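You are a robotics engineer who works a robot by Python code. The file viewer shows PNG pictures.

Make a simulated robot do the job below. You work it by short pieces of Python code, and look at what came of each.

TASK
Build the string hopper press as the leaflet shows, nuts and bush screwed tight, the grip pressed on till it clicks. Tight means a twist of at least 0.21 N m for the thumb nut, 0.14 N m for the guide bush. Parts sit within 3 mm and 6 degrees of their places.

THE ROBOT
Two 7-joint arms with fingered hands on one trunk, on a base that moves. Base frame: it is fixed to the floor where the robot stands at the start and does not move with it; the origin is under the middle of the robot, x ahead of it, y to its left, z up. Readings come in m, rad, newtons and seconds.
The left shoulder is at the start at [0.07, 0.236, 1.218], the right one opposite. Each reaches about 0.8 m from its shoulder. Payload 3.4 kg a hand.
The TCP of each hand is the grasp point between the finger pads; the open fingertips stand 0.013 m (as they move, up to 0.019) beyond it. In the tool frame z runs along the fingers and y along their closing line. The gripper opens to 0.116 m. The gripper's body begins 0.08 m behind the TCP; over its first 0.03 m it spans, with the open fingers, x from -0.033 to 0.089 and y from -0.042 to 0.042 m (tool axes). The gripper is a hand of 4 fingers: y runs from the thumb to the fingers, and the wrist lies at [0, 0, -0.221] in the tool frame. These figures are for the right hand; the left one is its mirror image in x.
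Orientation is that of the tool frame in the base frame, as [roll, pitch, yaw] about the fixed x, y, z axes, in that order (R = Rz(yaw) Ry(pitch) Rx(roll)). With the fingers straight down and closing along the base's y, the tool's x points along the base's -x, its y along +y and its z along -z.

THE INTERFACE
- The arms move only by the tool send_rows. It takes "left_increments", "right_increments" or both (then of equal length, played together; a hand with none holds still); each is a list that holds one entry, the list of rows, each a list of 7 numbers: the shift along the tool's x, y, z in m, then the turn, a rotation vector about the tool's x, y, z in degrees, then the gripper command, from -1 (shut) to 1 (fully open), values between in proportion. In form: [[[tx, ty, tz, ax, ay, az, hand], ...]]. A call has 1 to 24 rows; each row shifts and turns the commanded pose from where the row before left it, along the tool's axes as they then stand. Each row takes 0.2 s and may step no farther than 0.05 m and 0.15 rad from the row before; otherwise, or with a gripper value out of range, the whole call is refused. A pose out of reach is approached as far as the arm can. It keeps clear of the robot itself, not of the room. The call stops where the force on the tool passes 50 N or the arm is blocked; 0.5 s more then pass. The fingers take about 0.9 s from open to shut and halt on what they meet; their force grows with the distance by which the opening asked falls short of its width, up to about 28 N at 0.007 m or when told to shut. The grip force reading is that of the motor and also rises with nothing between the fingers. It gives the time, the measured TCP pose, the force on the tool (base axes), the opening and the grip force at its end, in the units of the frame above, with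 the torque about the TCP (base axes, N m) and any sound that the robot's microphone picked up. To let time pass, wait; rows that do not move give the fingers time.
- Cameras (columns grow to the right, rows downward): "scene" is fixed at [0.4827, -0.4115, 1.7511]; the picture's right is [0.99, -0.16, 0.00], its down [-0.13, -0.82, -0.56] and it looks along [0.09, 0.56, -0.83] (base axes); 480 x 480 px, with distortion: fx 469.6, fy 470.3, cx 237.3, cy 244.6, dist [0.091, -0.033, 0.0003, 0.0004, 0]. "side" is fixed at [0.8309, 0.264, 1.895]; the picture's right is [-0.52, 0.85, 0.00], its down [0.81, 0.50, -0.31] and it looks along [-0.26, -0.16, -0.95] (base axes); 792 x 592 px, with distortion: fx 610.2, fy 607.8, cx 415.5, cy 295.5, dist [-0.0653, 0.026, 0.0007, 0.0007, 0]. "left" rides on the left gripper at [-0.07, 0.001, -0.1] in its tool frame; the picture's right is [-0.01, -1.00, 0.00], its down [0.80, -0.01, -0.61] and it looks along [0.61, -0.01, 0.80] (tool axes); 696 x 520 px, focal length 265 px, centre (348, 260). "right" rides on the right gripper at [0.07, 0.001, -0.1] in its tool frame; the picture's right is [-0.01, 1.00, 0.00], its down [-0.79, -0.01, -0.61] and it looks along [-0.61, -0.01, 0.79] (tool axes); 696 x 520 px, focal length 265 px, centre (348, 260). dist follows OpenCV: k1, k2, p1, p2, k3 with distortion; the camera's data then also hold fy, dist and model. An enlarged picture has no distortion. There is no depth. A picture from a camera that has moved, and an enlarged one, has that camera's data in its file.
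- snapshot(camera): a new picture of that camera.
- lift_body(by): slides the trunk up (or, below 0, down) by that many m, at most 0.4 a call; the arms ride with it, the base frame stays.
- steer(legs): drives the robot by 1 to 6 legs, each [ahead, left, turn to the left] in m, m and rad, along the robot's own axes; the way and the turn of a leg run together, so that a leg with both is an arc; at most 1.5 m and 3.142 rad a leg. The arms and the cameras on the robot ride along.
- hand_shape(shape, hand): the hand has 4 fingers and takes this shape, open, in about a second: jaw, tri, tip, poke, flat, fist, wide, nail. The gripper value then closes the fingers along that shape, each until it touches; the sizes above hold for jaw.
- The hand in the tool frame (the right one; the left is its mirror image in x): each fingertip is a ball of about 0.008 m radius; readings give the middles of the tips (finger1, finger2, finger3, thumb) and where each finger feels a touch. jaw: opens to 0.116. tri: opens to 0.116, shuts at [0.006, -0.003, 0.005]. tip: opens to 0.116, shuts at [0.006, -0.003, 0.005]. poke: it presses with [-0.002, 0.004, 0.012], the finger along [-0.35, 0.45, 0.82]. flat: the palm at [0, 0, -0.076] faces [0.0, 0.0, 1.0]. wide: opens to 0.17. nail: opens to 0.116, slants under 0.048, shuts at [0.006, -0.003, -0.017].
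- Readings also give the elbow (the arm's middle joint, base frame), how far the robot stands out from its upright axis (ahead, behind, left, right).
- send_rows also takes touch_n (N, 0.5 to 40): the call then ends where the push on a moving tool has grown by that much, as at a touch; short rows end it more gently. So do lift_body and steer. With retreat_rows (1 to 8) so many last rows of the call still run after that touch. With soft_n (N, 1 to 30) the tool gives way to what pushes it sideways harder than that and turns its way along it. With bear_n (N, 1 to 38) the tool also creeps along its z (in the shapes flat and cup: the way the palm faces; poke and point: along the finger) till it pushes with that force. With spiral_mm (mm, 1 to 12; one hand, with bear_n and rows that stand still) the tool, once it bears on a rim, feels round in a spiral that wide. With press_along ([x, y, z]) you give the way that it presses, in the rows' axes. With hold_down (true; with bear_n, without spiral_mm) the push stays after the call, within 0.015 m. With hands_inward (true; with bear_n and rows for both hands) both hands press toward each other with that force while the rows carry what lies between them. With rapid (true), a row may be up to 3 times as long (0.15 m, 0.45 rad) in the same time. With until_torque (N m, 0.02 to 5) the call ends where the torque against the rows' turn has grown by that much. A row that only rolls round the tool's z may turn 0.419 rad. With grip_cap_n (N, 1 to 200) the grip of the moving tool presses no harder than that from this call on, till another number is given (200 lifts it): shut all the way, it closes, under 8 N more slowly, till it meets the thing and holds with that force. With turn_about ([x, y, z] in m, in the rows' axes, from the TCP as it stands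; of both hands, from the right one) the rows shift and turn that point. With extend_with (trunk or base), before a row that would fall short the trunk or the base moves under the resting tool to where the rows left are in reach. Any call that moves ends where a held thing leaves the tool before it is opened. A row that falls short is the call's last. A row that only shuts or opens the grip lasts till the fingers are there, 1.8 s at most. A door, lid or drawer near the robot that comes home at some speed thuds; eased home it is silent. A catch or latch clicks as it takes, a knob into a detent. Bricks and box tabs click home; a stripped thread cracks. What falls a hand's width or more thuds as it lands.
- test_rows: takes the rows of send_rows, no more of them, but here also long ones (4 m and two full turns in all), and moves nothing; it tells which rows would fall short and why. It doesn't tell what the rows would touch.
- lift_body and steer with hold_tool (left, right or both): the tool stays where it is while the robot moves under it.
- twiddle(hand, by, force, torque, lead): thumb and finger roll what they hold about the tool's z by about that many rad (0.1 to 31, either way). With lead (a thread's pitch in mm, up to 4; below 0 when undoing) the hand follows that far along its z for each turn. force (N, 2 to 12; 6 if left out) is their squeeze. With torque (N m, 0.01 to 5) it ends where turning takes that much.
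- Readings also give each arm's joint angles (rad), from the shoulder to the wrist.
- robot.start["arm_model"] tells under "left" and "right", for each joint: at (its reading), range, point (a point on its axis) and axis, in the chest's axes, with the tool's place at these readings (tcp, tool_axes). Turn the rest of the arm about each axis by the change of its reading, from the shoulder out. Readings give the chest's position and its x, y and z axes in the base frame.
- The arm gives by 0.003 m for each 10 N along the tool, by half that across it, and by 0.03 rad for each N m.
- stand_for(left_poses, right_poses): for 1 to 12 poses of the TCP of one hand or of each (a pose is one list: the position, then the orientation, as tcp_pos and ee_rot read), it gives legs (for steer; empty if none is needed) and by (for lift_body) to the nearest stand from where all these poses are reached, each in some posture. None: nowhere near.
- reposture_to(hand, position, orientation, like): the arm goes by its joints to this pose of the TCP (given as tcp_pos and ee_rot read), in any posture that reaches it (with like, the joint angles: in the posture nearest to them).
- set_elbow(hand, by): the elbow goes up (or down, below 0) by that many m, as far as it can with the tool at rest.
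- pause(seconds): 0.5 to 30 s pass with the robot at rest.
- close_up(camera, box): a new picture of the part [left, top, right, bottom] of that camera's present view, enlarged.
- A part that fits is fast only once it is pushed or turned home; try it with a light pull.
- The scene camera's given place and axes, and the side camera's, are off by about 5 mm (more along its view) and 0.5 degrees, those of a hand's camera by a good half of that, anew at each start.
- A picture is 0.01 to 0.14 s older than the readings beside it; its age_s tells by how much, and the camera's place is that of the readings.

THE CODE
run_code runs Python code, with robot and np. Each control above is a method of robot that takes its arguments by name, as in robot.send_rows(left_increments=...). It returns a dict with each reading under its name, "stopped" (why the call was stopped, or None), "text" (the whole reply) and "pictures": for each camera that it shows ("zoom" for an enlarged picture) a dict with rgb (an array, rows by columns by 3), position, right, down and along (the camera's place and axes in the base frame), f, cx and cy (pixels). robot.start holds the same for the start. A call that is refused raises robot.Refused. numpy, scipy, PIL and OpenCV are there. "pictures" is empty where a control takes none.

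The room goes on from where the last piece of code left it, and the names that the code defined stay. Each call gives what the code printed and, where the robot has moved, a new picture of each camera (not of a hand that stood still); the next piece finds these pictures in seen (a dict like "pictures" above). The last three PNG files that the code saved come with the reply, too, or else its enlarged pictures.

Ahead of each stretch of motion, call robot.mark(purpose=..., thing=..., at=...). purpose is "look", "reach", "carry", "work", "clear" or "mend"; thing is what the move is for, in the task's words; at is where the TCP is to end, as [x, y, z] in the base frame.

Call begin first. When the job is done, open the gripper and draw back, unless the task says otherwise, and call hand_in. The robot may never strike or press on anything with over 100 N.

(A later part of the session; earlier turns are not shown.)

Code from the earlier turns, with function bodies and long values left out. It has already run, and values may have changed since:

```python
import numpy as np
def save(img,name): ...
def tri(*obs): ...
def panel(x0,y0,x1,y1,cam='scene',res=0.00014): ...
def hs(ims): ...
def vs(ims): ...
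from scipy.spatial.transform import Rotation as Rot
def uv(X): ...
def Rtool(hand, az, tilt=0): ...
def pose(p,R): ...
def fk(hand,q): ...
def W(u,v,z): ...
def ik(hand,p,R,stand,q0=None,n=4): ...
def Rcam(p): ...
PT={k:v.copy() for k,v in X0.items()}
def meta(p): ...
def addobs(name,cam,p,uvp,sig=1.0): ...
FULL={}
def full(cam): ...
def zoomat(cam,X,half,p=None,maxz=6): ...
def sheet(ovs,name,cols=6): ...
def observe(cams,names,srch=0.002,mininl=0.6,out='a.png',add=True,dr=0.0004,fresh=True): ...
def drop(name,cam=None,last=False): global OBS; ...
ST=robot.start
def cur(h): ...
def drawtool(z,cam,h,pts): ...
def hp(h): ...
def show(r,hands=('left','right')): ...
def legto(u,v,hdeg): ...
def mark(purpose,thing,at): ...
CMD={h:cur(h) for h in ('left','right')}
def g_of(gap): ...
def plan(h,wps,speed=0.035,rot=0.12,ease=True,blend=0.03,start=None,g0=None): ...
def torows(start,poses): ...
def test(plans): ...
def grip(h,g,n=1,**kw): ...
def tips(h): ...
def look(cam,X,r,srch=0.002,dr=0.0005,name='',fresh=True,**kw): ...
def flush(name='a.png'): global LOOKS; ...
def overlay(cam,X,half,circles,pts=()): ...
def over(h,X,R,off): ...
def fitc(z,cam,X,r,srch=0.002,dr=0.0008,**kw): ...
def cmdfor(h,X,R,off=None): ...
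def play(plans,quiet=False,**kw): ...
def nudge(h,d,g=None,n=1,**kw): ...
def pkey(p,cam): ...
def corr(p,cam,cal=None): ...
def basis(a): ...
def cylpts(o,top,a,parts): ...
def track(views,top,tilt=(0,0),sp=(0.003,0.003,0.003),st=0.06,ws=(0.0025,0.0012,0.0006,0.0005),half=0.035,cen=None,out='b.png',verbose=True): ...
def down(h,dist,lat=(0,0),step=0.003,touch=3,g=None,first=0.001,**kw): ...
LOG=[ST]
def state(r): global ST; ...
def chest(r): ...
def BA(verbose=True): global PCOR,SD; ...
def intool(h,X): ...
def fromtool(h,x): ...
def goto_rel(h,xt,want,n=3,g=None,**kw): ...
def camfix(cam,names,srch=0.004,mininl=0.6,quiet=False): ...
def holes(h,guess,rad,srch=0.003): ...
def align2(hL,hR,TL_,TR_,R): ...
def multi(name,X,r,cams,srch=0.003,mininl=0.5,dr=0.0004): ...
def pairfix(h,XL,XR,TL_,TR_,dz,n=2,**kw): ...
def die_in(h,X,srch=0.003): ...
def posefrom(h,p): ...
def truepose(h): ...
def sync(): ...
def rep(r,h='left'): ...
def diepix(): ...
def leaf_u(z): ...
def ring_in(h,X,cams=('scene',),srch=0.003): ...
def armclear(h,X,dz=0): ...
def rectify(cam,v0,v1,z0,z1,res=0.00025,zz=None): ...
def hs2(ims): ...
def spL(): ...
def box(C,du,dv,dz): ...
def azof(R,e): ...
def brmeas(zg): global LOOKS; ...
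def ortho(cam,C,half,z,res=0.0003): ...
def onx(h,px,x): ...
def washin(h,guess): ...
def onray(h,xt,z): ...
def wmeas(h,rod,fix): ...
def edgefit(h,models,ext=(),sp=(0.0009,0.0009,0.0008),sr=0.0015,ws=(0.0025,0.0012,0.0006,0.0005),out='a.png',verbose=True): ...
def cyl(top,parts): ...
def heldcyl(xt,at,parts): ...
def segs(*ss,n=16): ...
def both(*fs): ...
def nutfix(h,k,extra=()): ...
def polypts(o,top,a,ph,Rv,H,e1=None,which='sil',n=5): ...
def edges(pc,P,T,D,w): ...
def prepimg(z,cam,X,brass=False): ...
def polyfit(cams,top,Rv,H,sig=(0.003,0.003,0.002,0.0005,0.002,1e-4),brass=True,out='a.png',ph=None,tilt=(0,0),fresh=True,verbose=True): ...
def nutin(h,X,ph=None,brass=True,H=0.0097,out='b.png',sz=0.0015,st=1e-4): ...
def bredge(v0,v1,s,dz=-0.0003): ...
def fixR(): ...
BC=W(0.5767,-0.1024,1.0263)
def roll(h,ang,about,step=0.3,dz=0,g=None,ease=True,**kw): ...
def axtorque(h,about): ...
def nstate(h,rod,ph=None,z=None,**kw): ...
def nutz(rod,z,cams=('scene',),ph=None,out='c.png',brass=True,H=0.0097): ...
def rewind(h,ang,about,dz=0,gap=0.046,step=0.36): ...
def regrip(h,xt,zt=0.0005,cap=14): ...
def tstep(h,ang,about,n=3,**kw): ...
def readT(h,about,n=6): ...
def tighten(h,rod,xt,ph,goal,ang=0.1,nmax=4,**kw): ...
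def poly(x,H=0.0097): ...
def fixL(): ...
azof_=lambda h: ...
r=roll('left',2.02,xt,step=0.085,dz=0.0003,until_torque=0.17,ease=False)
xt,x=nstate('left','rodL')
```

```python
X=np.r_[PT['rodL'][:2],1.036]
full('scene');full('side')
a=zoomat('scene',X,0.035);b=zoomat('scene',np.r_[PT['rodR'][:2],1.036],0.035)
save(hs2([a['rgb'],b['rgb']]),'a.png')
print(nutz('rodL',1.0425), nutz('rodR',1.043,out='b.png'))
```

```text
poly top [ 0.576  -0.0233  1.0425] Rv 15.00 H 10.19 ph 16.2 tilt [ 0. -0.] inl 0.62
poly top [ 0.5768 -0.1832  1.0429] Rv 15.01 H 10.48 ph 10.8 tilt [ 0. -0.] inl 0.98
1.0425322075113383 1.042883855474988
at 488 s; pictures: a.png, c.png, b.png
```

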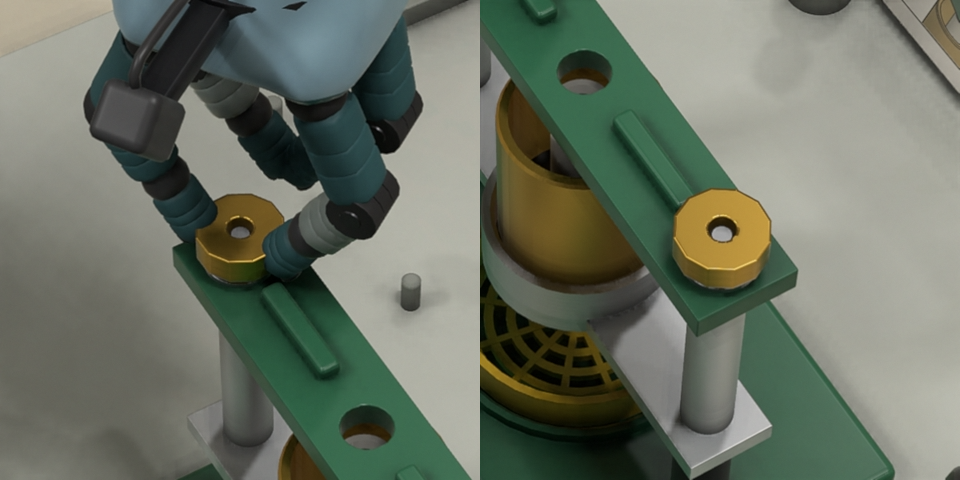

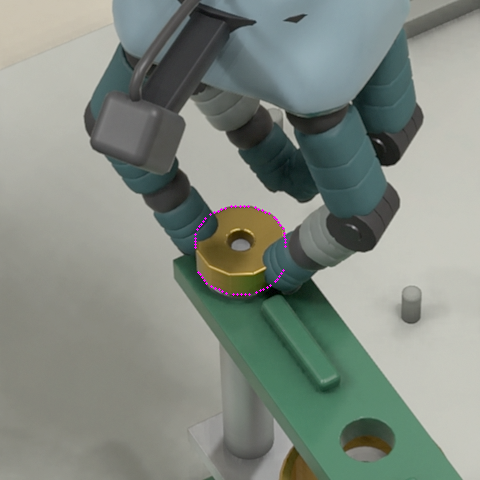

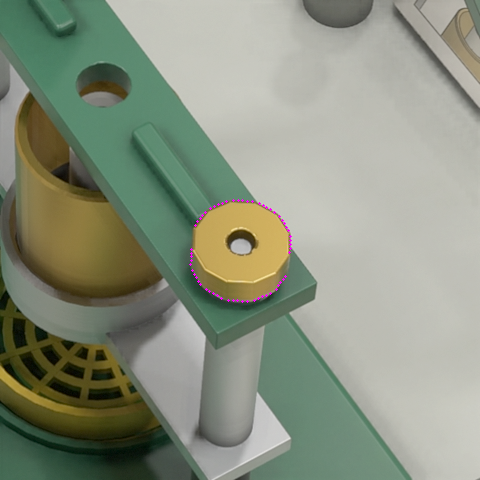

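```python
r=rewind('left',2.0,xt)
xt,x=nstate('left','rodL',x[7])
assert abs(xt[1])<0.004 and abs(xt[0]+0.0187)<0.004 and abs(xt[2])<0.003
r=regrip('left',xt,-0.0008,cap=16)
xt,x=nstate('left','rodL',x[7])
assert ST['left_grasp_force']>8
r=roll('left',2.02,xt,step=0.085,dz=0.0003,until_torque=0.17,ease=False)
show(r,['left']);print(azof_('left'),r['stopped'],r.get('sound'))
xt,x=nstate('left','rodL')
```

```text
t=490.6 stopped=None
 left uvz=[ 0.5577 -0.0123  1.0431] lean=[0.28 0.34] F=[ 0.   1.2 -0.1] M=[ 0.01  0.01 -0.02] gap=0.046 gf=0.1 q=[ 1.62  0.65 -1.44  2.11 -1.47  1.69 -0.66]
 left joints allow a turn about the tool's z of: [2.269, -3.665]
poly top [ 0.5758 -0.0235  1.0431] Rv 15.00 H 9.74 ph 12.2 tilt [ 0. -0.] inl 0.95
in tool [-20.78   0.98   0.5 ]
  axis torque -0.041 F [ 0.0263  1.1702 -0.1   ]
gf 16.0 [[-0.0184, 0.0154, 0.004], None, None, [-0.0188, -0.0148, 0.0041]]
poly top [ 0.5762 -0.0229  1.0418] Rv 15.00 H 9.67 ph 12.0 tilt [-0.  0.] inl 0.97
in tool [-19.1   -0.12  -0.53]
  axis torque 0.021 F [ 0.0932 -0.0363 -0.1   ]
t=497.6 stopped=stopped in row 18 (left hand): the torque grew by the amount asked; the commanded pose is now the measured one
 left uvz=[ 0.5846 -0.0055  1.0397] lean=[0.17 0.3 ] F=[-0.7 -0.5  0.8] M=[-0.02 -0.02  0.14] gap=0.0156 gf=16.4 q=[ 1.58  0.65 -1.41  2.02 -1.5   1.72 -2.16]
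 left_touch: [[-0.0198, 0.0131, 0.0039], -, -, [-0.0186, -0.0151, 0.0038]]
 left joints allow a turn about the tool's z of: [0.698, -5.236]
 stopped in row 18 (left hand): the torque grew by the amount asked; the commanded pose is now the measured one
-113.56573578486852 stopped in row 18 (left hand): the torque grew by the amount asked; the commanded pose is now the measured one None
poly top [ 0.5768 -0.023   1.0394] Rv 15.30 H 9.64 ph 16.0 tilt [0. 0.] inl 0.80
in tool [-19.73  -0.69   0.73]
  axis torque 0.149 F [-0.7199 -0.4709  0.8   ]
at 498 s; pictures: scene, left, side, b.png
```

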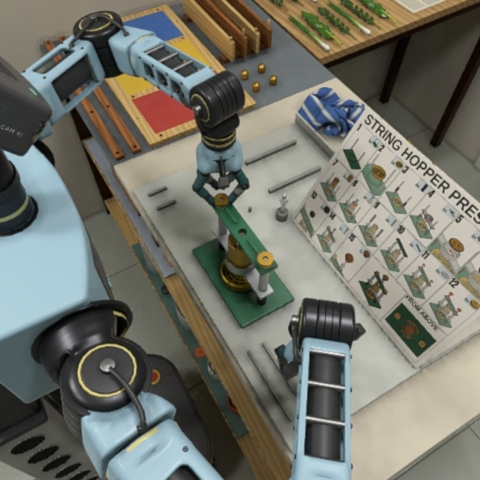

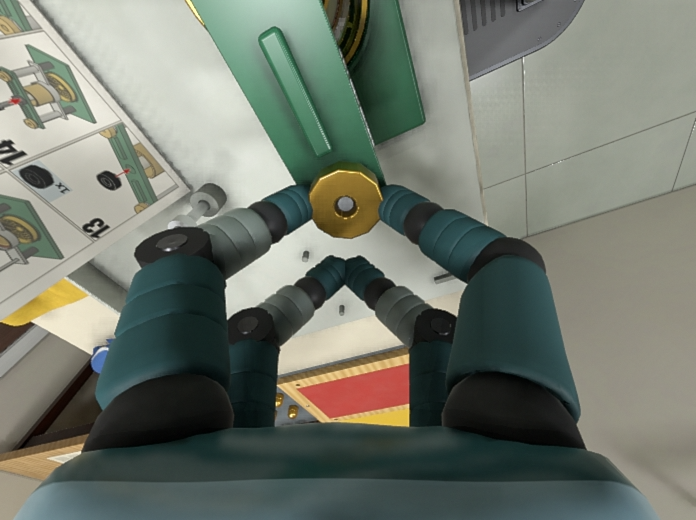

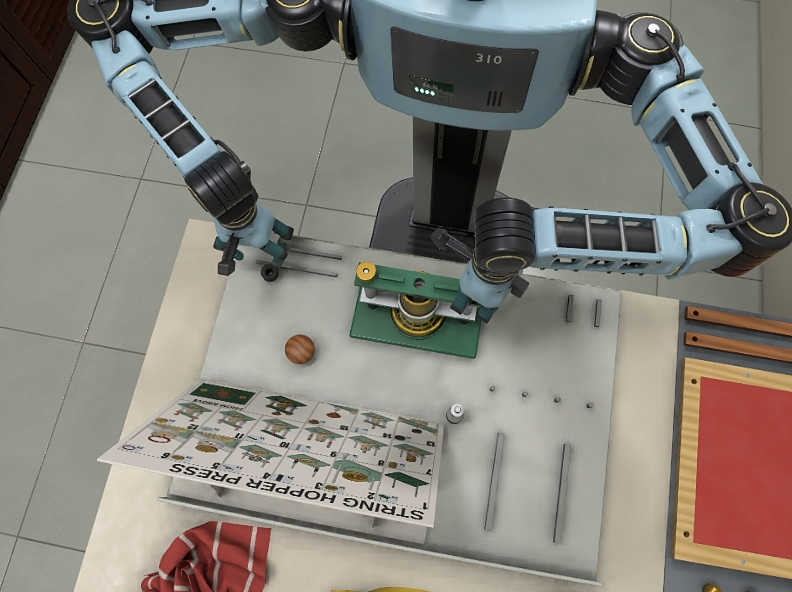

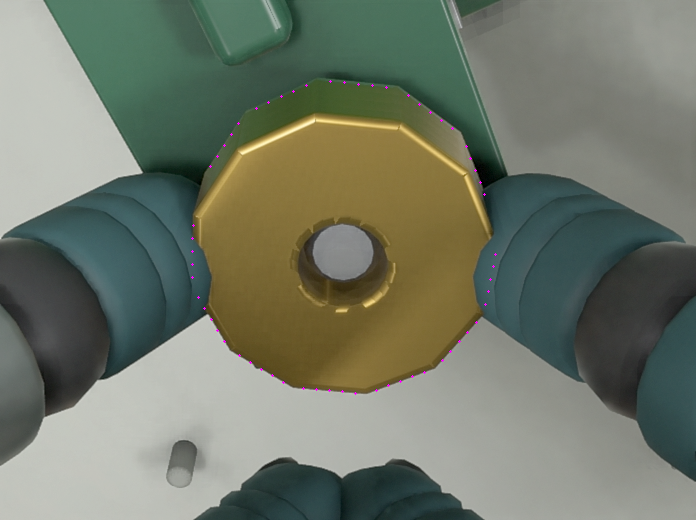

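```python
xt=np.array([-0.0192,-0.0005,0.0])
xt,x=tighten('left','rodL',xt,x[7],0.29,ang=0.06,nmax=1)
show(ST,['left'])
```

```text
poly top [ 0.5753 -0.0232  1.0417] Rv 15.00 H 9.68 ph 14.3 tilt [0. 0.] inl 0.77
in tool [-20.41  -0.69  -0.69]
  hand 3.5 nut 1.7  T 0.237 (0.237) [-0.1  0.8  0.2] [[-0.0189, 0.0133, 0.0043], None, None, [-0.0184, -0.0159, 0.0044]] None None
t=498.7 stopped=None
 left uvz=[ 0.5852 -0.0065  1.0408] lean=[0.13 0.45] F=[0.2 0.8 0.2] M=[-0.02 -0.03  0.24] gap=0.0156 gf=15.9 q=[ 1.58  0.64 -1.4   2.02 -1.5   1.73 -2.22]
 left_mean force: [0.13, -0.09, -0.34]
 left_touch: [[-0.0189, 0.0133, 0.0043], -, -, [-0.0184, -0.0159, 0.0044]]
 right_mean force: [-0.45, -0.52, -0.25]
 left joints allow a turn about the tool's z of: [0.698, -5.236]
at 499 s; pictures: scene, left, side, b.png
```

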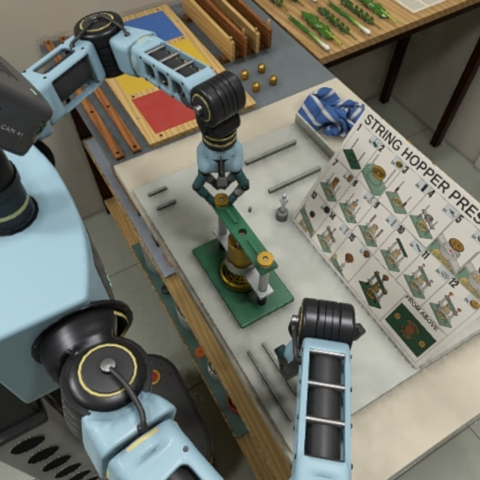

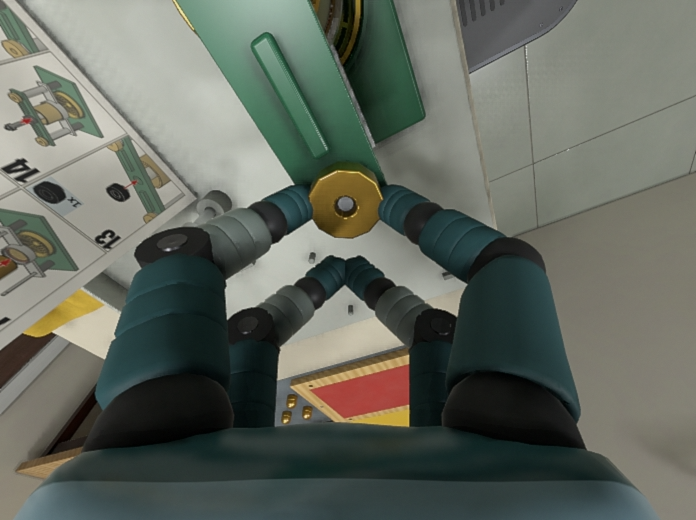

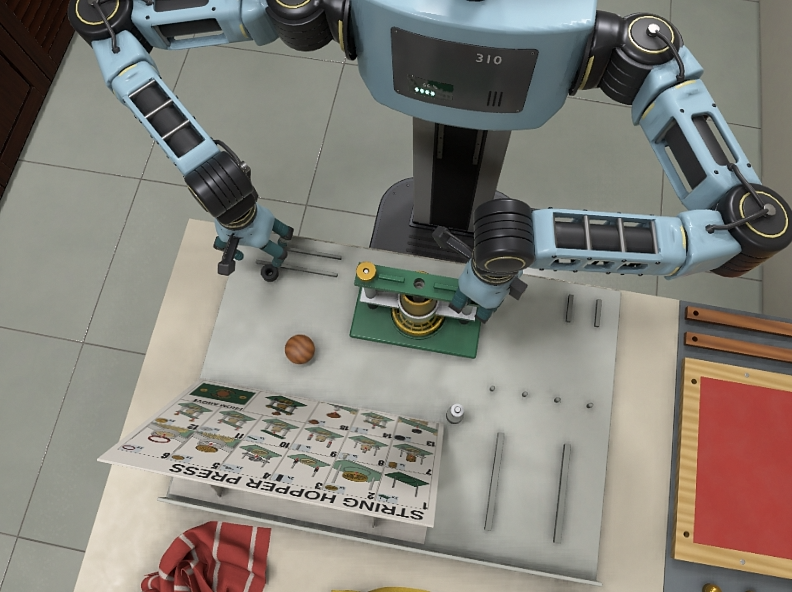

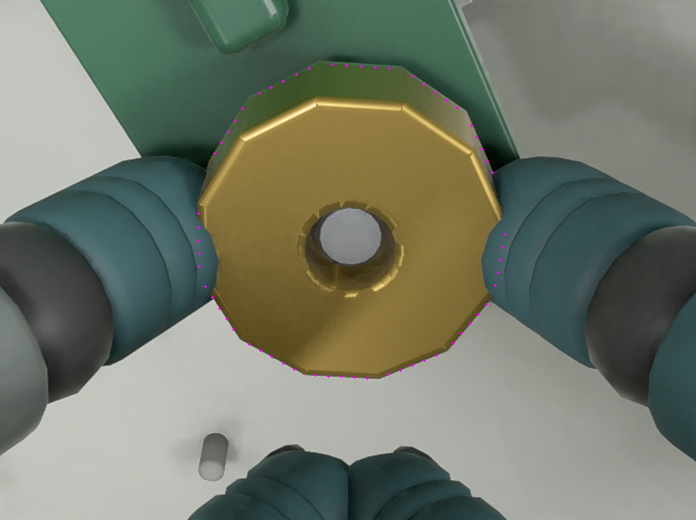

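```python
xt=np.array([-0.0195,-0.0005,0.0])
xt,x=tighten('left','rodL',xt,x[7],0.30,ang=0.06,nmax=2)
show(ST,['left'])
```

```text
poly top [ 0.5759 -0.0235  1.0418] Rv 15.00 H 9.67 ph 11.6 tilt [0. 0.] inl 0.77
in tool [-20.36  -0.64  -0.89]
  hand 3.6 nut 2.7  T 0.227 (0.227) [0.6 0.3 0.5] [[-0.0188, 0.0123, 0.0042], None, None, [-0.0179, -0.0151, 0.0041]] None None
poly top [ 0.576  -0.0248  1.0401] Rv 15.00 H 9.65 ph 9.3 tilt [0. 0.] inl 0.78
in tool [-20.6   -0.74  -0.91]
  hand 3.5 nut 2.2  T 0.248 (0.248) [-2.7 -0.3  0.5] [[-0.0191, 0.0127, 0.0037], None, None, [-0.0183, -0.0152, 0.0039]] None None
t=500.9 stopped=None
 left uvz=[ 0.5862 -0.007   1.0403] lean=[0.39 0.01] F=[-2.6  0.7  0.5] M=[-0.03 -0.01  0.21] gap=0.0156 gf=16.7 q=[ 1.57  0.64 -1.4   2.01 -1.51  1.72 -2.35]
 left_mean force: [-2.01, -0.28, 1.14]
 left_touch: [[-0.0191, 0.0127, 0.0037], -, -, [-0.0183, -0.0152, 0.0039]]
 right_mean force: [-0.08, -0.2, -0.05]
 left joints allow a turn about the tool's z of: [0.524, -5.411]
at 501 s; pictures: scene, left, side, b.png
```

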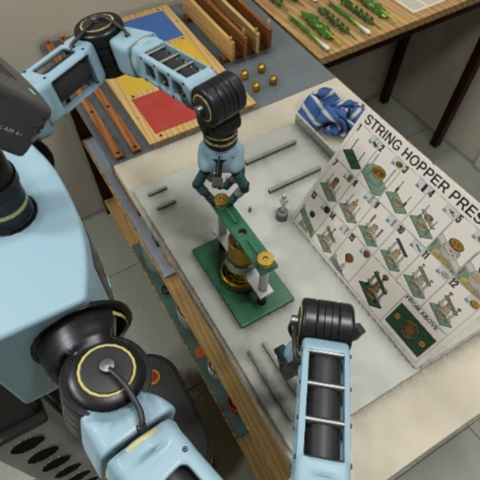

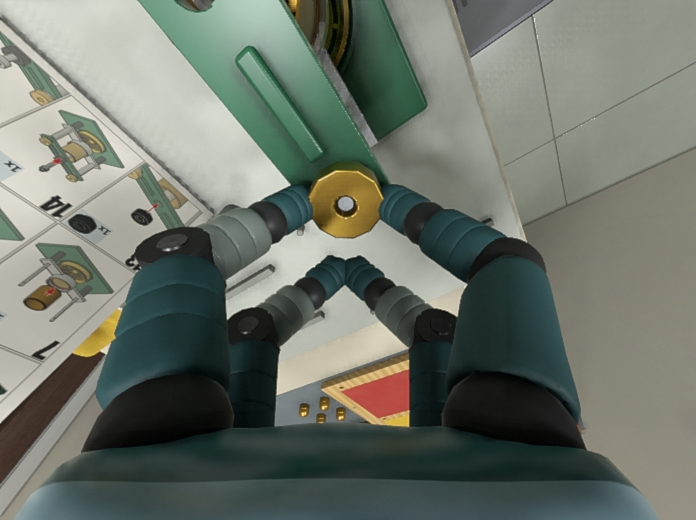

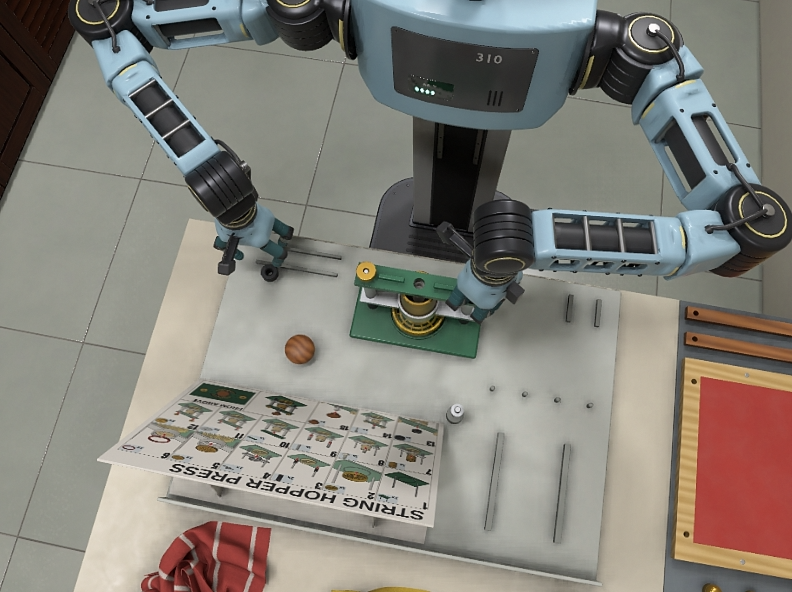

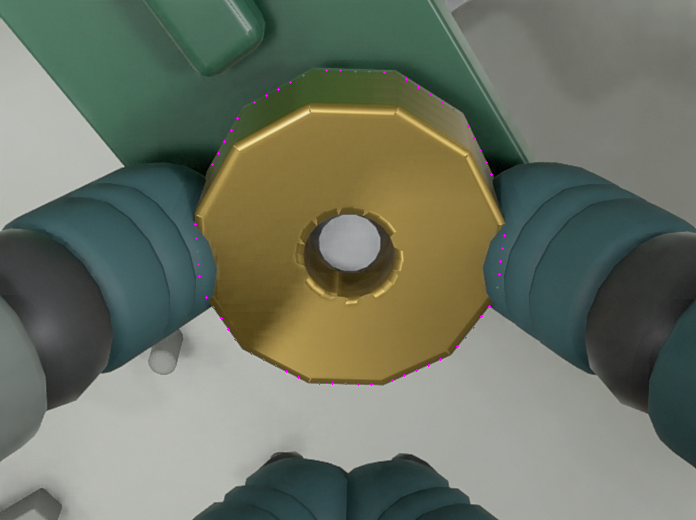

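```python
full('scene')
xr=polyfit(['scene'],np.r_[PT['rodR'][:2],1.0429],0.015,0.0102,sig=(0.003,0.003,0.0002,0.00003,0.0002,1e-4),out='a.png')
for L in LOG:
    t=L.get('time',L.get('t'))
    if 'right_moment' in L and abs(L['right_moment'][2])>0.08 and t>330: print(t,L['right_moment'],L['right_force'],L['right_grasp_force'],round(L['right_joints'][6],3) if 'right_joints' in L else None,L['stopped'])
print(LOG[-1].keys())
```

```text
poly top [ 0.5767 -0.1833  1.0429] Rv 15.07 H 10.21 ph 11.0 tilt [ 0. -0.] inl 0.98
371.1 [-0.07, 0.05, -0.11] [-2.3, -2.9, 0.2] 20.0 None None
395.6 [0.06, -0.01, 0.13] [1.0, 1.4, -1.2] 17.8 None stopped in row 18 (right hand): the torque grew by the amount asked; the commanded pose is now the measured one
397.2 [0.0, 0.01, 0.43] [1.1, 1.0, 1.5] 18.5 None None
dict_keys(['stopped', 'text', 'time', 'left_tcp_pos', 'left_ee_rot', 'left_force', 'left_mean force', 'left_moment', 'left_finger_gap', 'left_grasp_force', 'left_shape', 'left_fingertips', 'left_touch', 'left_joint angles', 'left_elbow', 'right_tcp_pos', 'right_ee_rot', 'right_force', 'right_mean force', 'right_moment', 'right_finger_gap', 'right_grasp_force', 'right_shape', 'right_fingertips', 'right_joint angles', 'right_elbow', "left joints allow a turn about the tool's z of", 'trunk travel left (down, up)', 'robot x, y, heading', 'stands out', 'chest position', 'chest axes'])
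at 501 s; pictures: a.png
```

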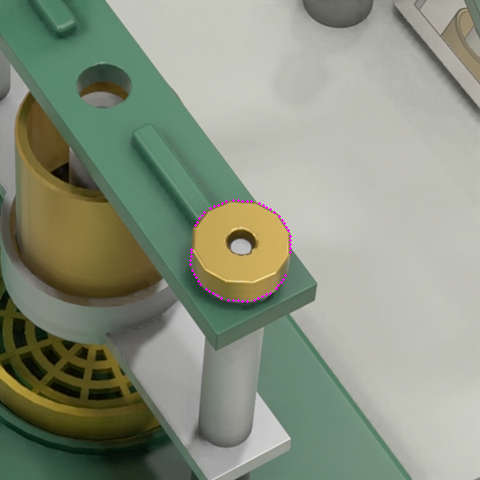

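```python
xt=np.array([-0.0198,-0.0006,0.0])
xt,x=tighten('left','rodL',xt,x[7],0.30,ang=0.1,nmax=1)
show(ST,['left']);print(ST['text'])
```

```text
poly top [ 0.574  -0.0238  1.0416] Rv 15.00 H 9.68 ph 6.0 tilt [0. 0.] inl 0.78
in tool [-20.62  -0.51  -0.98]
  hand 5.2 nut 3.3  T 0.299 (0.299) [ 1.  -0.1  2.4] [[-0.0183, 0.0138, 0.0037], None, None, [-0.0178, -0.0159, 0.0037]] None None
t=502.2 stopped=None
 left uvz=[ 0.5877 -0.0074  1.04  ] lean=[ 0.19 -0.01] F=[ 0.9 -0.5  2.4] M=[-0.04 -0.02  0.31] gap=0.0156 gf=16.2 q=[ 1.57  0.64 -1.4   2.   -1.51  1.73 -2.45]
 left_mean force: [0.58, -0.08, 1.14]
 left_touch: [[-0.0183, 0.0138, 0.0037], -, -, [-0.0178, -0.0159, 0.0037]]
 right_mean force: [-0.11, 0.22, 0.07]
 left joints allow a turn about the tool's z of: [0.524, -5.411]
time: 502.2
left_tcp_pos: [0.5503, 0.2063, 1.04]
left_ee_rot: [3.139, -0.002, 1.256]
left_force: [1.0, -0.1, 2.4]
left_mean force: [0.58, -0.08, 1.14]
left_moment: [-0.03, -0.03, 0.31]
left_finger_gap: 0.0156
left_grasp_force: 16.2
left_shape: tip
left_fingertips: [[-0.0187, 0.017, 0.0043], [0.0186, 0.0042, 0.0051], [0.0188, -0.0057, 0.0049], [-0.0186, -0.0206, 0.0042]]
left_touch: [[-0.0183, 0.0138, 0.0037], -, -, [-0.0178, -0.0159, 0.0037]]
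left_joint angles: [1.569, 0.637, -1.4, 2.005, -1.508, 1.726, -2.447]
left_elbow: [0.3649, 0.4433, 1.2119]
right_tcp_pos: [0.6379, -0.1592, 0.9517]
right_ee_rot: [-3.139, -0.003, 0.364]
right_force: [0.1, 0.3, 0.2]
right_mean force: [-0.11, 0.22, 0.07]
right_moment: [0.01, -0.01, 0.02]
right_finger_gap: 0.0496
right_grasp_force: 0.1
right_shape: tip
right_fingertips: [[0.0187, 0.0328, 0.0034], [-0.0196, 0.0329, 0.0032], [-0.0193, -0.0332, 0.0043], [0.0174, -0.0331, 0.0052]]
right_joint angles: [1.339, 1.433, -1.464, 2.327, -1.679, 1.499, -0.679]
right_elbow: [0.515, -0.4383, 1.1975]
left joints allow a turn about the tool's z of: [0.524, -5.411]
trunk travel left (down, up): [-0.716, 0.224]
robot x, y, heading: [0.2093, -0.0182, 0.363]
stands out: [0.451, 0.263, 0.439, 0.569]
chest position: [0.2135, -0.0162, 1.2097]
chest axes: [[0.9354, 0.3535, -0.0024], [-0.3535, 0.9354, 0.0008], [0.0025, 0.0001, 1.0]]
at 502 s; pictures: scene, left, side, b.png
```

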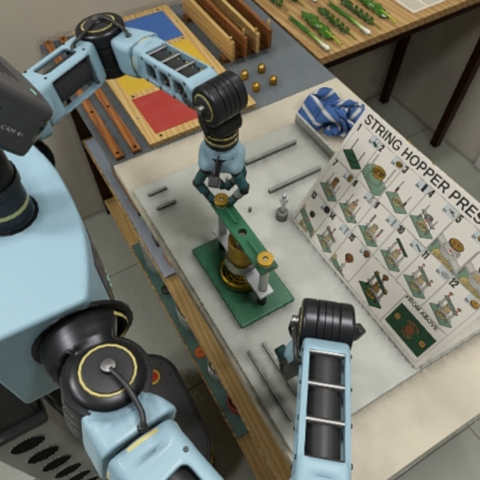

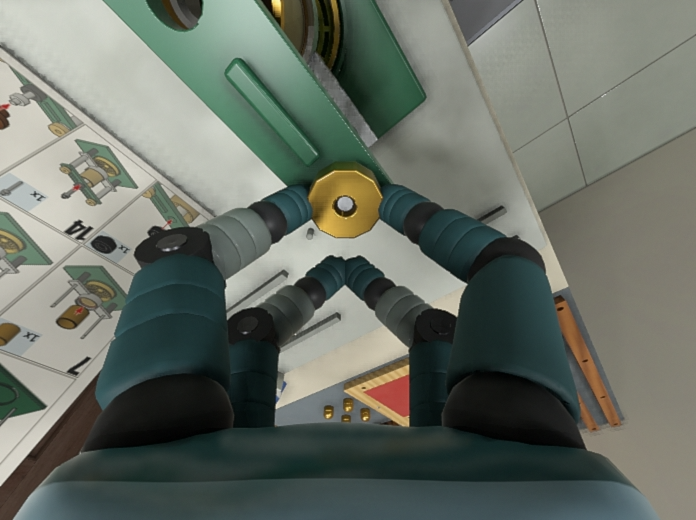

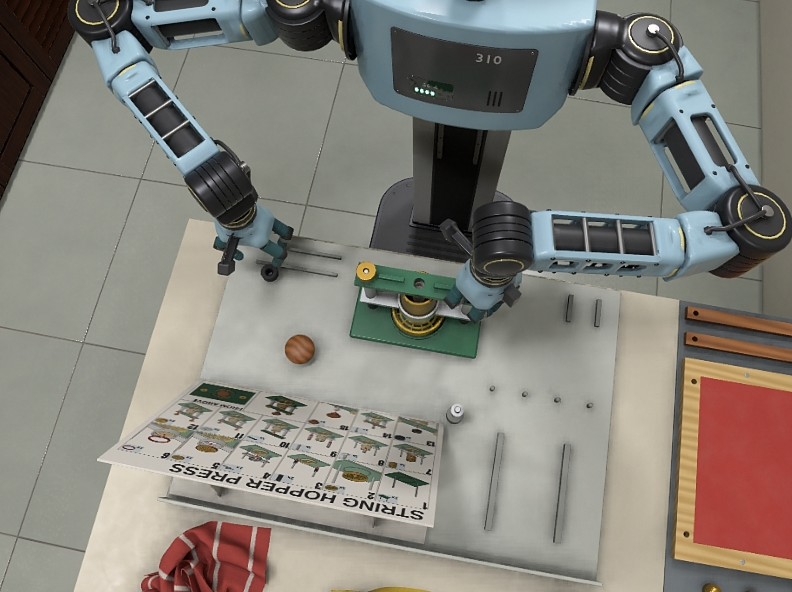

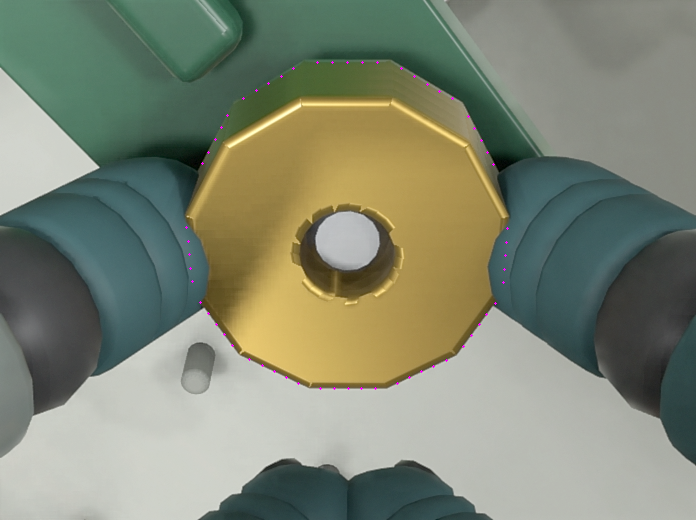

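```python
full('right');full('left');full('side');full('scene')
xb=polyfit(['right'],PT['bush'],0.015,0.0127,sig=(0.003,0.003,0.002,0.0003,0.001,1e-4),brass=False,out='a.png')
print(intool('right',xb[:3]))
z=robot.close_up(camera='left',box=[0,100,200,300])['pictures']['zoom']
save(np.ascontiguousarray(z['rgb'][::-1,::-1]),'b.png')
save(FULL['right']['rgb'],'c.png')
```

```text
poly top [ 0.5525 -0.3754  0.8828] Rv 14.87 H 12.82 ph 28.4 tilt [-0.  0.] inl 1.00
[ 0.0163 -0.0035  0.0665]
at 502 s; pictures: a.png, b.png, c.png
```

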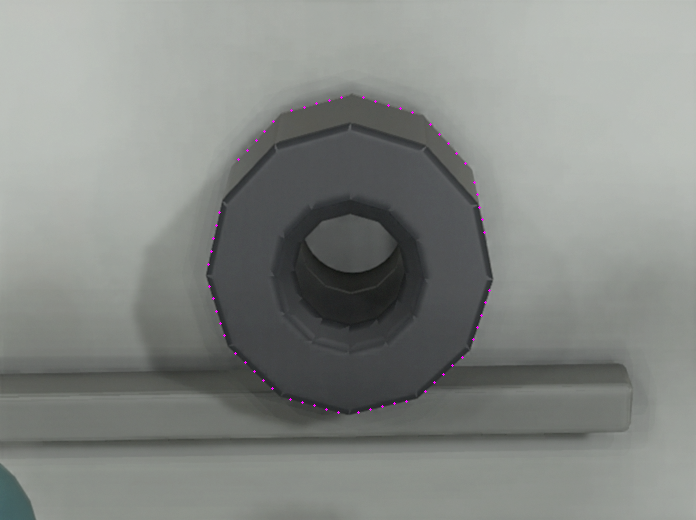

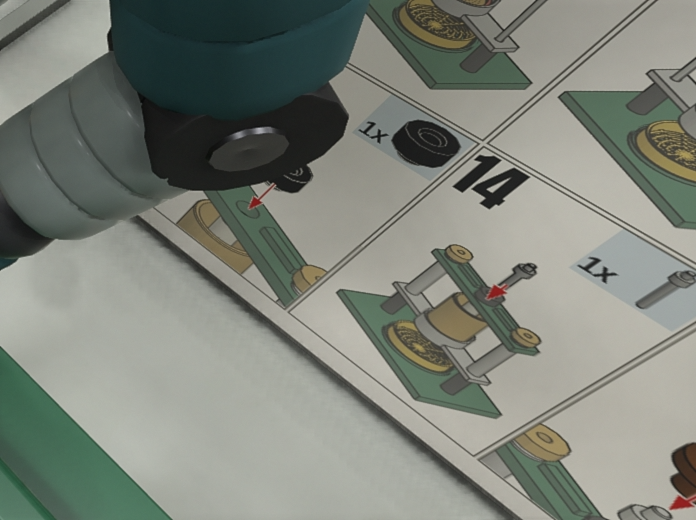

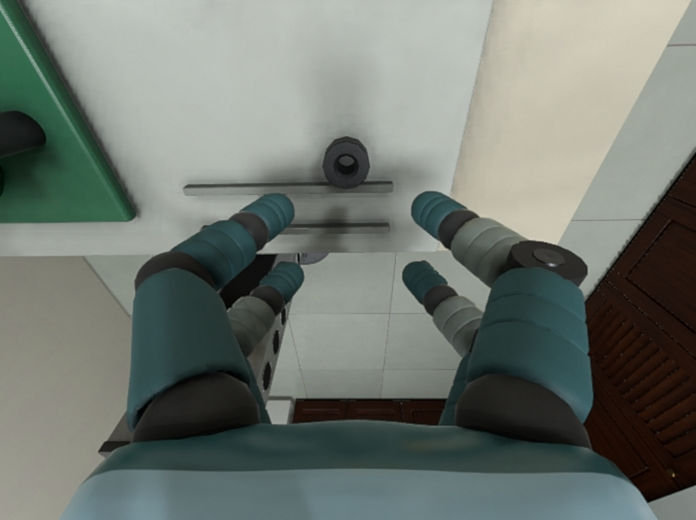

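```python
TL=-9
PINR=np.array([0.0187,0,0.0045])
stand=(0.188,-0.093,0,1.2097)
q=np.array(ST['right_joint angles'])
for az in [13,60,110,150,160,150,110,60,0,-60,-110,-150,-160]:
    R=Rtool('right',az,TL);p=np.r_[BC[:2],1.040]-R@PINR
    e,q=ik('right',p,R,stand,q0=q,n=1);print(az,e,q)
B0=xb[:3].copy()
Rb=Rtool('right',13.4,TL)
pb=B0+[0,0,-0.0035]-Rb@PINR
pl=plan('right',[(pb+[0,0,0.018],Rb,g_of(0.046))],speed=0.02)
test({'right':pl})
pL,RL=CMD['left']
RH=Rtool('left',-30)
plL=[(pL,RL,g_of(0.044))]+plan('left',[(pL+[0,0,0.034],RL,g_of(0.044)),(W(0.69,0.085,1.075),RH,g_of(0.044))],speed=0.03,rot=0.14,g0=g_of(0.044),blend=0.015)
test({'left':plL})
for p,R,g in plL: print(uv(p),round(np.degrees(np.arctan2(*uv(-R[:,0])[1::-1]))))
```

```text
13 0.0 [ 1.61  0.33 -1.44  1.75 -1.36  1.76 -0.35]
60 0.0 [ 1.71  0.31 -1.54  1.75 -1.36  1.76 -1.16]
110 0.0 [ 1.72  0.31 -1.55  1.81 -1.48  1.75 -2.  ]
150 0.0 [ 1.71  0.35 -1.54  1.86 -1.56  1.68 -2.68]
160 0.0 [ 1.71  0.36 -1.53  1.87 -1.57  1.66 -2.85]
150 0.0 [ 1.71  0.35 -1.54  1.86 -1.56  1.68 -2.68]
110 0.0 [ 1.73  0.31 -1.56  1.81 -1.47  1.74 -2.  ]
60 0.0 [ 1.75  0.31 -1.59  1.75 -1.33  1.72 -1.17]
0 0.0 [ 1.82  0.35 -1.67  1.76 -1.18  1.55 -0.18]
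-60 0.0 [ 1.96  0.39 -1.8   1.83 -1.13  1.29  0.83]
-110 0.0 [ 2.11  0.37 -1.93  1.89 -1.15  1.14  1.73]
-150 0.0 [ 2.28  0.27 -2.08  1.91 -1.09  1.04  2.42]
-160 0.0 [ 2.31  0.25 -2.11  1.9  -1.07  1.03  2.59]
right (4 rows): every row is in reach
right fingertips at the last pose, as now bent (base frame): [[0.67, -0.175, 0.9], [0.639, -0.196, 0.906], [0.602, -0.142, 0.905], [0.632, -0.121, 0.899]]
left (17 rows): every row is in reach
left fingertips at the last pose, as now bent (base frame): [[0.637, 0.344, 1.07], [0.597, 0.336, 1.069], [0.596, 0.327, 1.069], [0.631, 0.306, 1.07]]
[ 0.5875 -0.0082  1.0407] -129
[ 0.5875 -0.0082  1.0548] -129
[ 0.5899 -0.0059  1.0739] -127
[0.5975 0.001  1.0747] -120
[0.6053 0.008  1.0747] -112
[0.6131 0.0151 1.0748] -104
[0.6208 0.0221 1.0748] -97
[0.6286 0.0292 1.0748] -89
[0.6364 0.0363 1.0748] -82
[0.6441 0.0433 1.0749] -74
[0.6519 0.0504 1.0749] -67
[0.6597 0.0575 1.0749] -59
[0.6675 0.0645 1.0749] -52
[0.6752 0.0716 1.075 ] -44
[0.683  0.0786 1.075 ] -37
[0.6881 0.0832 1.075 ] -32
[0.69  0.085 1.075] -30
at 502 s; pictures: scene, side
```

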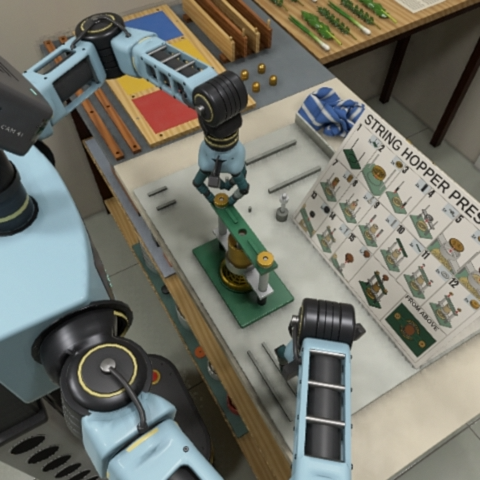

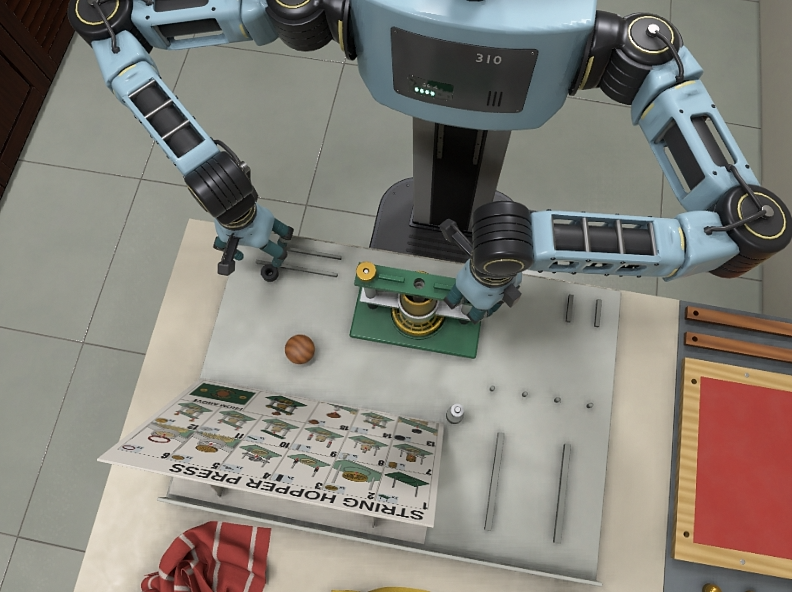

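```python
mark('clear','thumb nut',plL[-1][0])
r=play({'left':plL})
pl=plan('right',[(pb+[0,0,0.03],Rb,g_of(0.048)),(pb+[0,0,0.0015],Rb,g_of(0.046))],speed=0.018,rot=0.12,blend=0.012)
mark('reach','guide bush',pl[-1][0])
r=play({'right':pl})
def bushin(X,ph=None,out='b.png',sz=0.0015,st=1e-4,H=0.0128):
    x=polyfit(['right'],X,0.0149,H,sig=(0.003,0.003,sz,0.00003,0.0003,st),out=out,ph=ph,brass=False)
    p,R=truepose('right');d=x[:3]-(p+R@PINR)
    a=np.radians(azof_('right'));c=W(np.cos(a),np.sin(a),0);yv=R[:,1]
    rel=np.array([d@c,d@yv,d[2]]);print('top from pinch (cam side, y, up) mm',np.round(rel*1000,2));return d,x
d,x=bushin(B0,xb[7])
```

```text
t=506.9 stopped=None
 left uvz=[0.6924 0.084  1.0758] lean=[-0.08 -0.13] F=[-0.1 -0.4 -0.2] M=[ 0.    0.01 -0.03] gap=0.044 gf=0.1 q=[ 1.66  0.73 -1.42  1.62 -1.49  1.78 -1.19]
 left joints allow a turn about the tool's z of: [1.745, -4.189]
 err left [ 2.4 -1.   0.8] [-0.13  0.08 -0.81]
t=508.5 stopped=None
 right uvz=[ 0.5354 -0.3806  0.8899] lean=[-8.81 -1.9 ] F=[ 1.   0.3 -0.2] M=[-0.02 -0.02  0.  ] gap=0.0463 gf=0.1 q=[ 1.26  1.28 -1.59  2.14 -1.72  1.48 -0.93]
 right joints allow a turn about the tool's z of: [3.84, -1.92]
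 err right [ 0.2 -1.1  1.7] [ 0.13  0.08 -0.31]
poly top [ 0.5527 -0.3744  0.8824] Rv 14.90 H 12.71 ph 28.9 tilt [ 0. -0.] inl 1.00
top from pinch (cam side, y, up) mm [1.47 0.11 1.32]
at 509 s; pictures: scene, right, left, side, b.png
```

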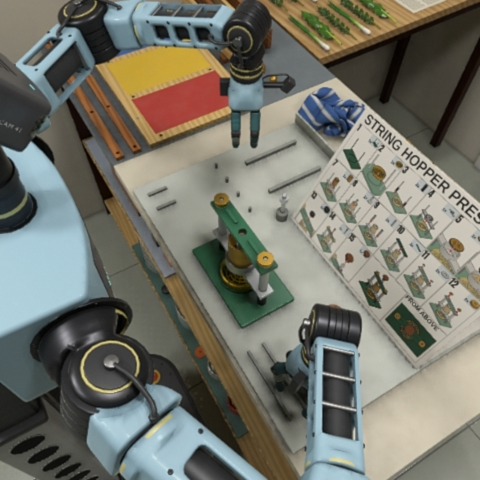

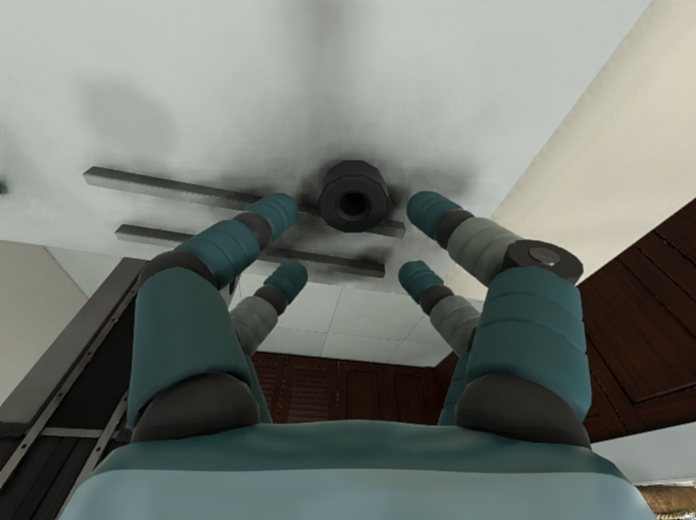

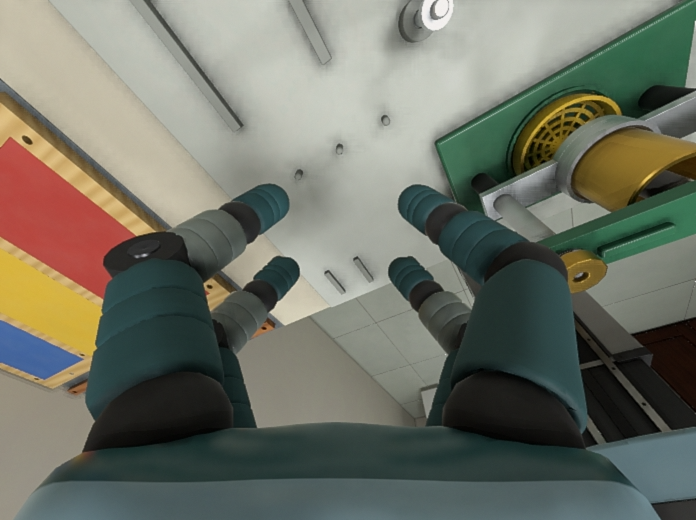

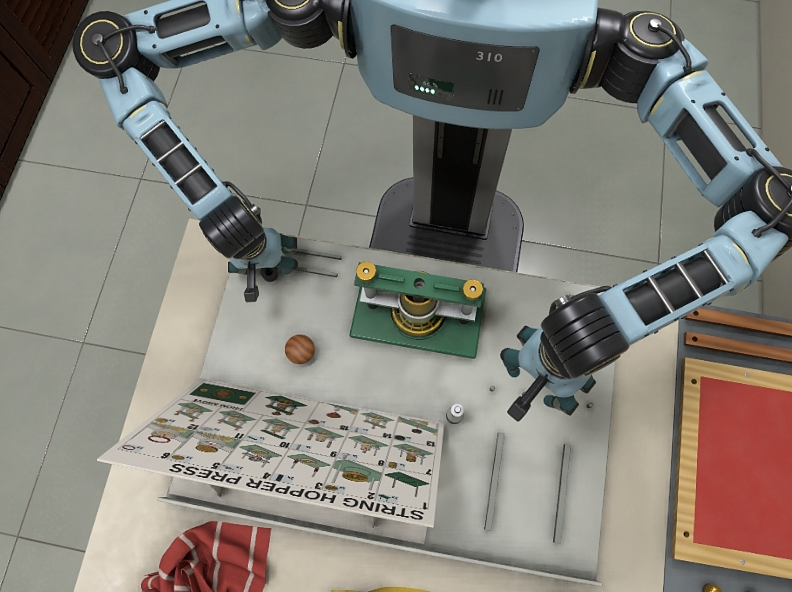

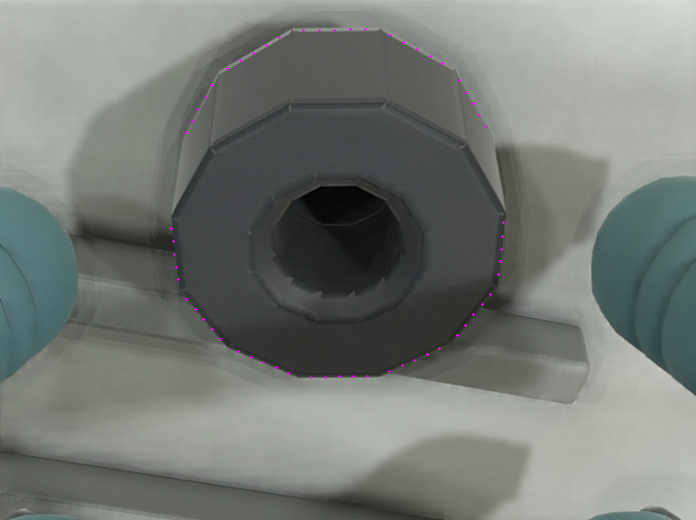

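```python
def bgrip(d,up=0.0038,cap=11,n=6):
    p,R=CMD['right'];p=p+(d-np.array([0,0,up]))*0.85
    r=play({'right':[(p,R,g_of(0.038))]+[(p,R,-1)]*n},quiet=True,grip_cap_n=cap);print('gf',ST['right_grasp_force'],ST.get('right_touch'));return r
r=bgrip(d,0.004,cap=11)
d,x=bushin(x[:3],x[7]);show(ST,['right'])
```

```text
gf 11.2 [[0.0178, 0.0151, 0.0038], None, None, [0.0188, -0.0152, 0.0042]]
poly top [ 0.5542 -0.3757  0.8831] Rv 14.90 H 12.89 ph 27.2 tilt [ 0. -0.] inl 0.82
top from pinch (cam side, y, up) mm [-0.21 -0.17  4.35]
t=511.1 stopped=None
 right uvz=[ 0.5375 -0.3791  0.8864] lean=[-8.76 -1.89] F=[-0.3 -0.3  0.1] M=[ 0.    0.01 -0.02] gap=0.0165 gf=11.2 q=[ 1.26  1.27 -1.6   2.13 -1.73  1.47 -0.94]
 left_mean force: [0.15, -0.08, -0.07]
 right_mean force: [0.04, 0.08, 0.09]
 right_touch: [[0.0178, 0.0151, 0.0038], -, -, [0.0188, -0.0152, 0.0042]]
 right joints allow a turn about the tool's z of: [3.84, -1.92]
at 511 s; pictures: scene, right, side, b.png
```

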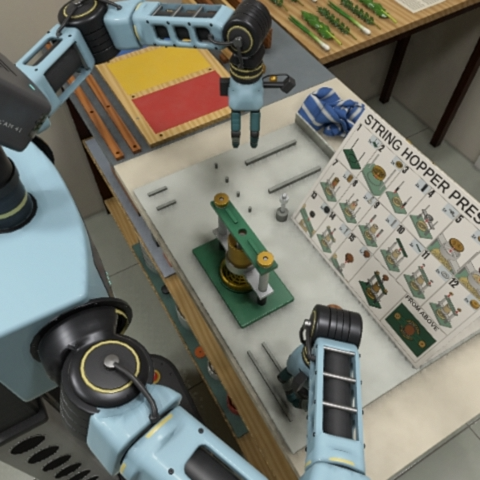

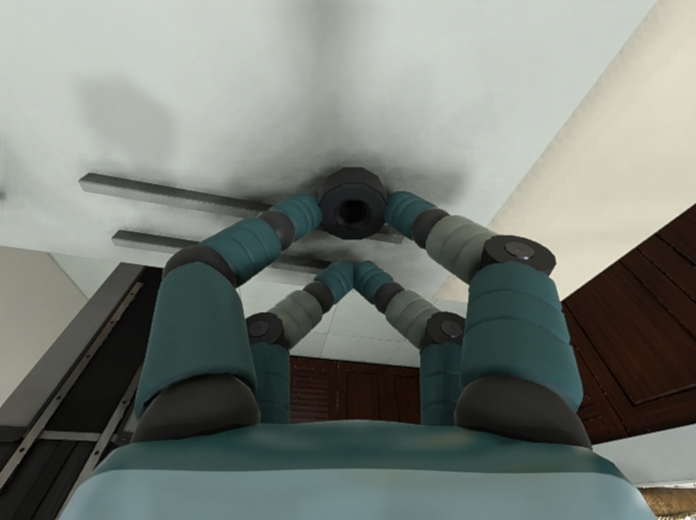

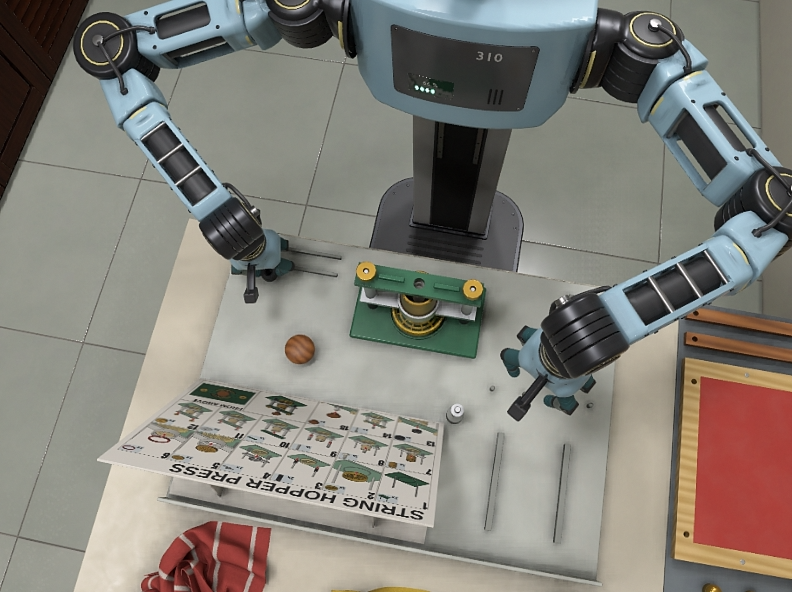

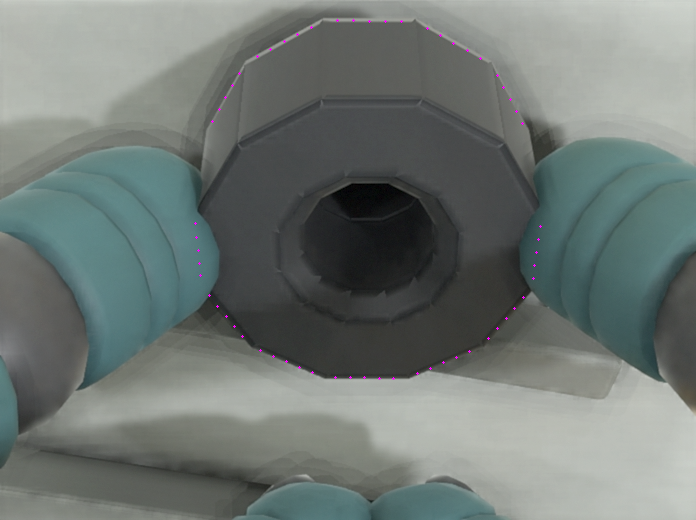

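```python
def planP(h,wps,off,**kw):
    p,R=CMD[h];pl=plan(h,wps,start=(p+R@off,R),**kw)
    return [(q-Rq@off,Rq,g) for q,Rq,g in pl]
p,R=CMD['right'];P0=p+R@PINR
Rz_=lambda a:Rot.from_euler('z',a,degrees=True).as_matrix()
AZ0=150
pl=planP('right',[(P0+[0,0,0.03],Rtool('right',17,TL)),(W(0.562,-0.31,1.075),Rtool('right',78,TL)),(np.r_[BC[:2],1.076]+W(0,-0.02,0),Rtool('right',AZ0-4,TL)),(np.r_[BC[:2],1.056],Rtool('right',AZ0,TL))],PINR,speed=0.028,rot=0.135,blend=0.04)
for q,Rq,g in pl: print(uv(q+Rq@PINR),round(np.degrees(np.arctan2(*uv(Rq[:,0])[1::-1]))))
test({'right':pl})
```

```text
[ 0.5544 -0.3758  0.8923] 15
[ 0.5548 -0.3725  0.9167] 20
[ 0.5557 -0.3646  0.9372] 27
[ 0.5566 -0.3565  0.9575] 35
[ 0.5576 -0.3484  0.9779] 42
[ 0.5585 -0.3404  0.9983] 50
[ 0.5594 -0.3323  1.0187] 57
[ 0.5604 -0.3242  1.0391] 65
[ 0.5613 -0.3151  1.0577] 72
[ 0.5626 -0.3018  1.0697] 80
[ 0.564  -0.2844  1.0749] 87
[ 0.5656 -0.2639  1.0752] 95
[ 0.5672 -0.2432  1.0754] 102
[ 0.5688 -0.2226  1.0755] 110
[ 0.5705 -0.202   1.0756] 117
[ 0.5721 -0.1813  1.0757] 125
[ 0.5737 -0.1607  1.0758] 132
[ 0.5753 -0.14    1.0759] 140
[ 0.5766 -0.1197  1.0719] 147
[ 0.5767 -0.1072  1.0608] 149
[ 0.5767 -0.1024  1.056 ] 150
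right (21 rows): every row is in reach
right fingertips at the last pose, as now bent (base frame): [[0.576, 0.135, 1.057], [0.611, 0.116, 1.063], [0.609, 0.105, 1.063], [0.571, 0.095, 1.057]]
at 511 s; pictures: scene, side
```

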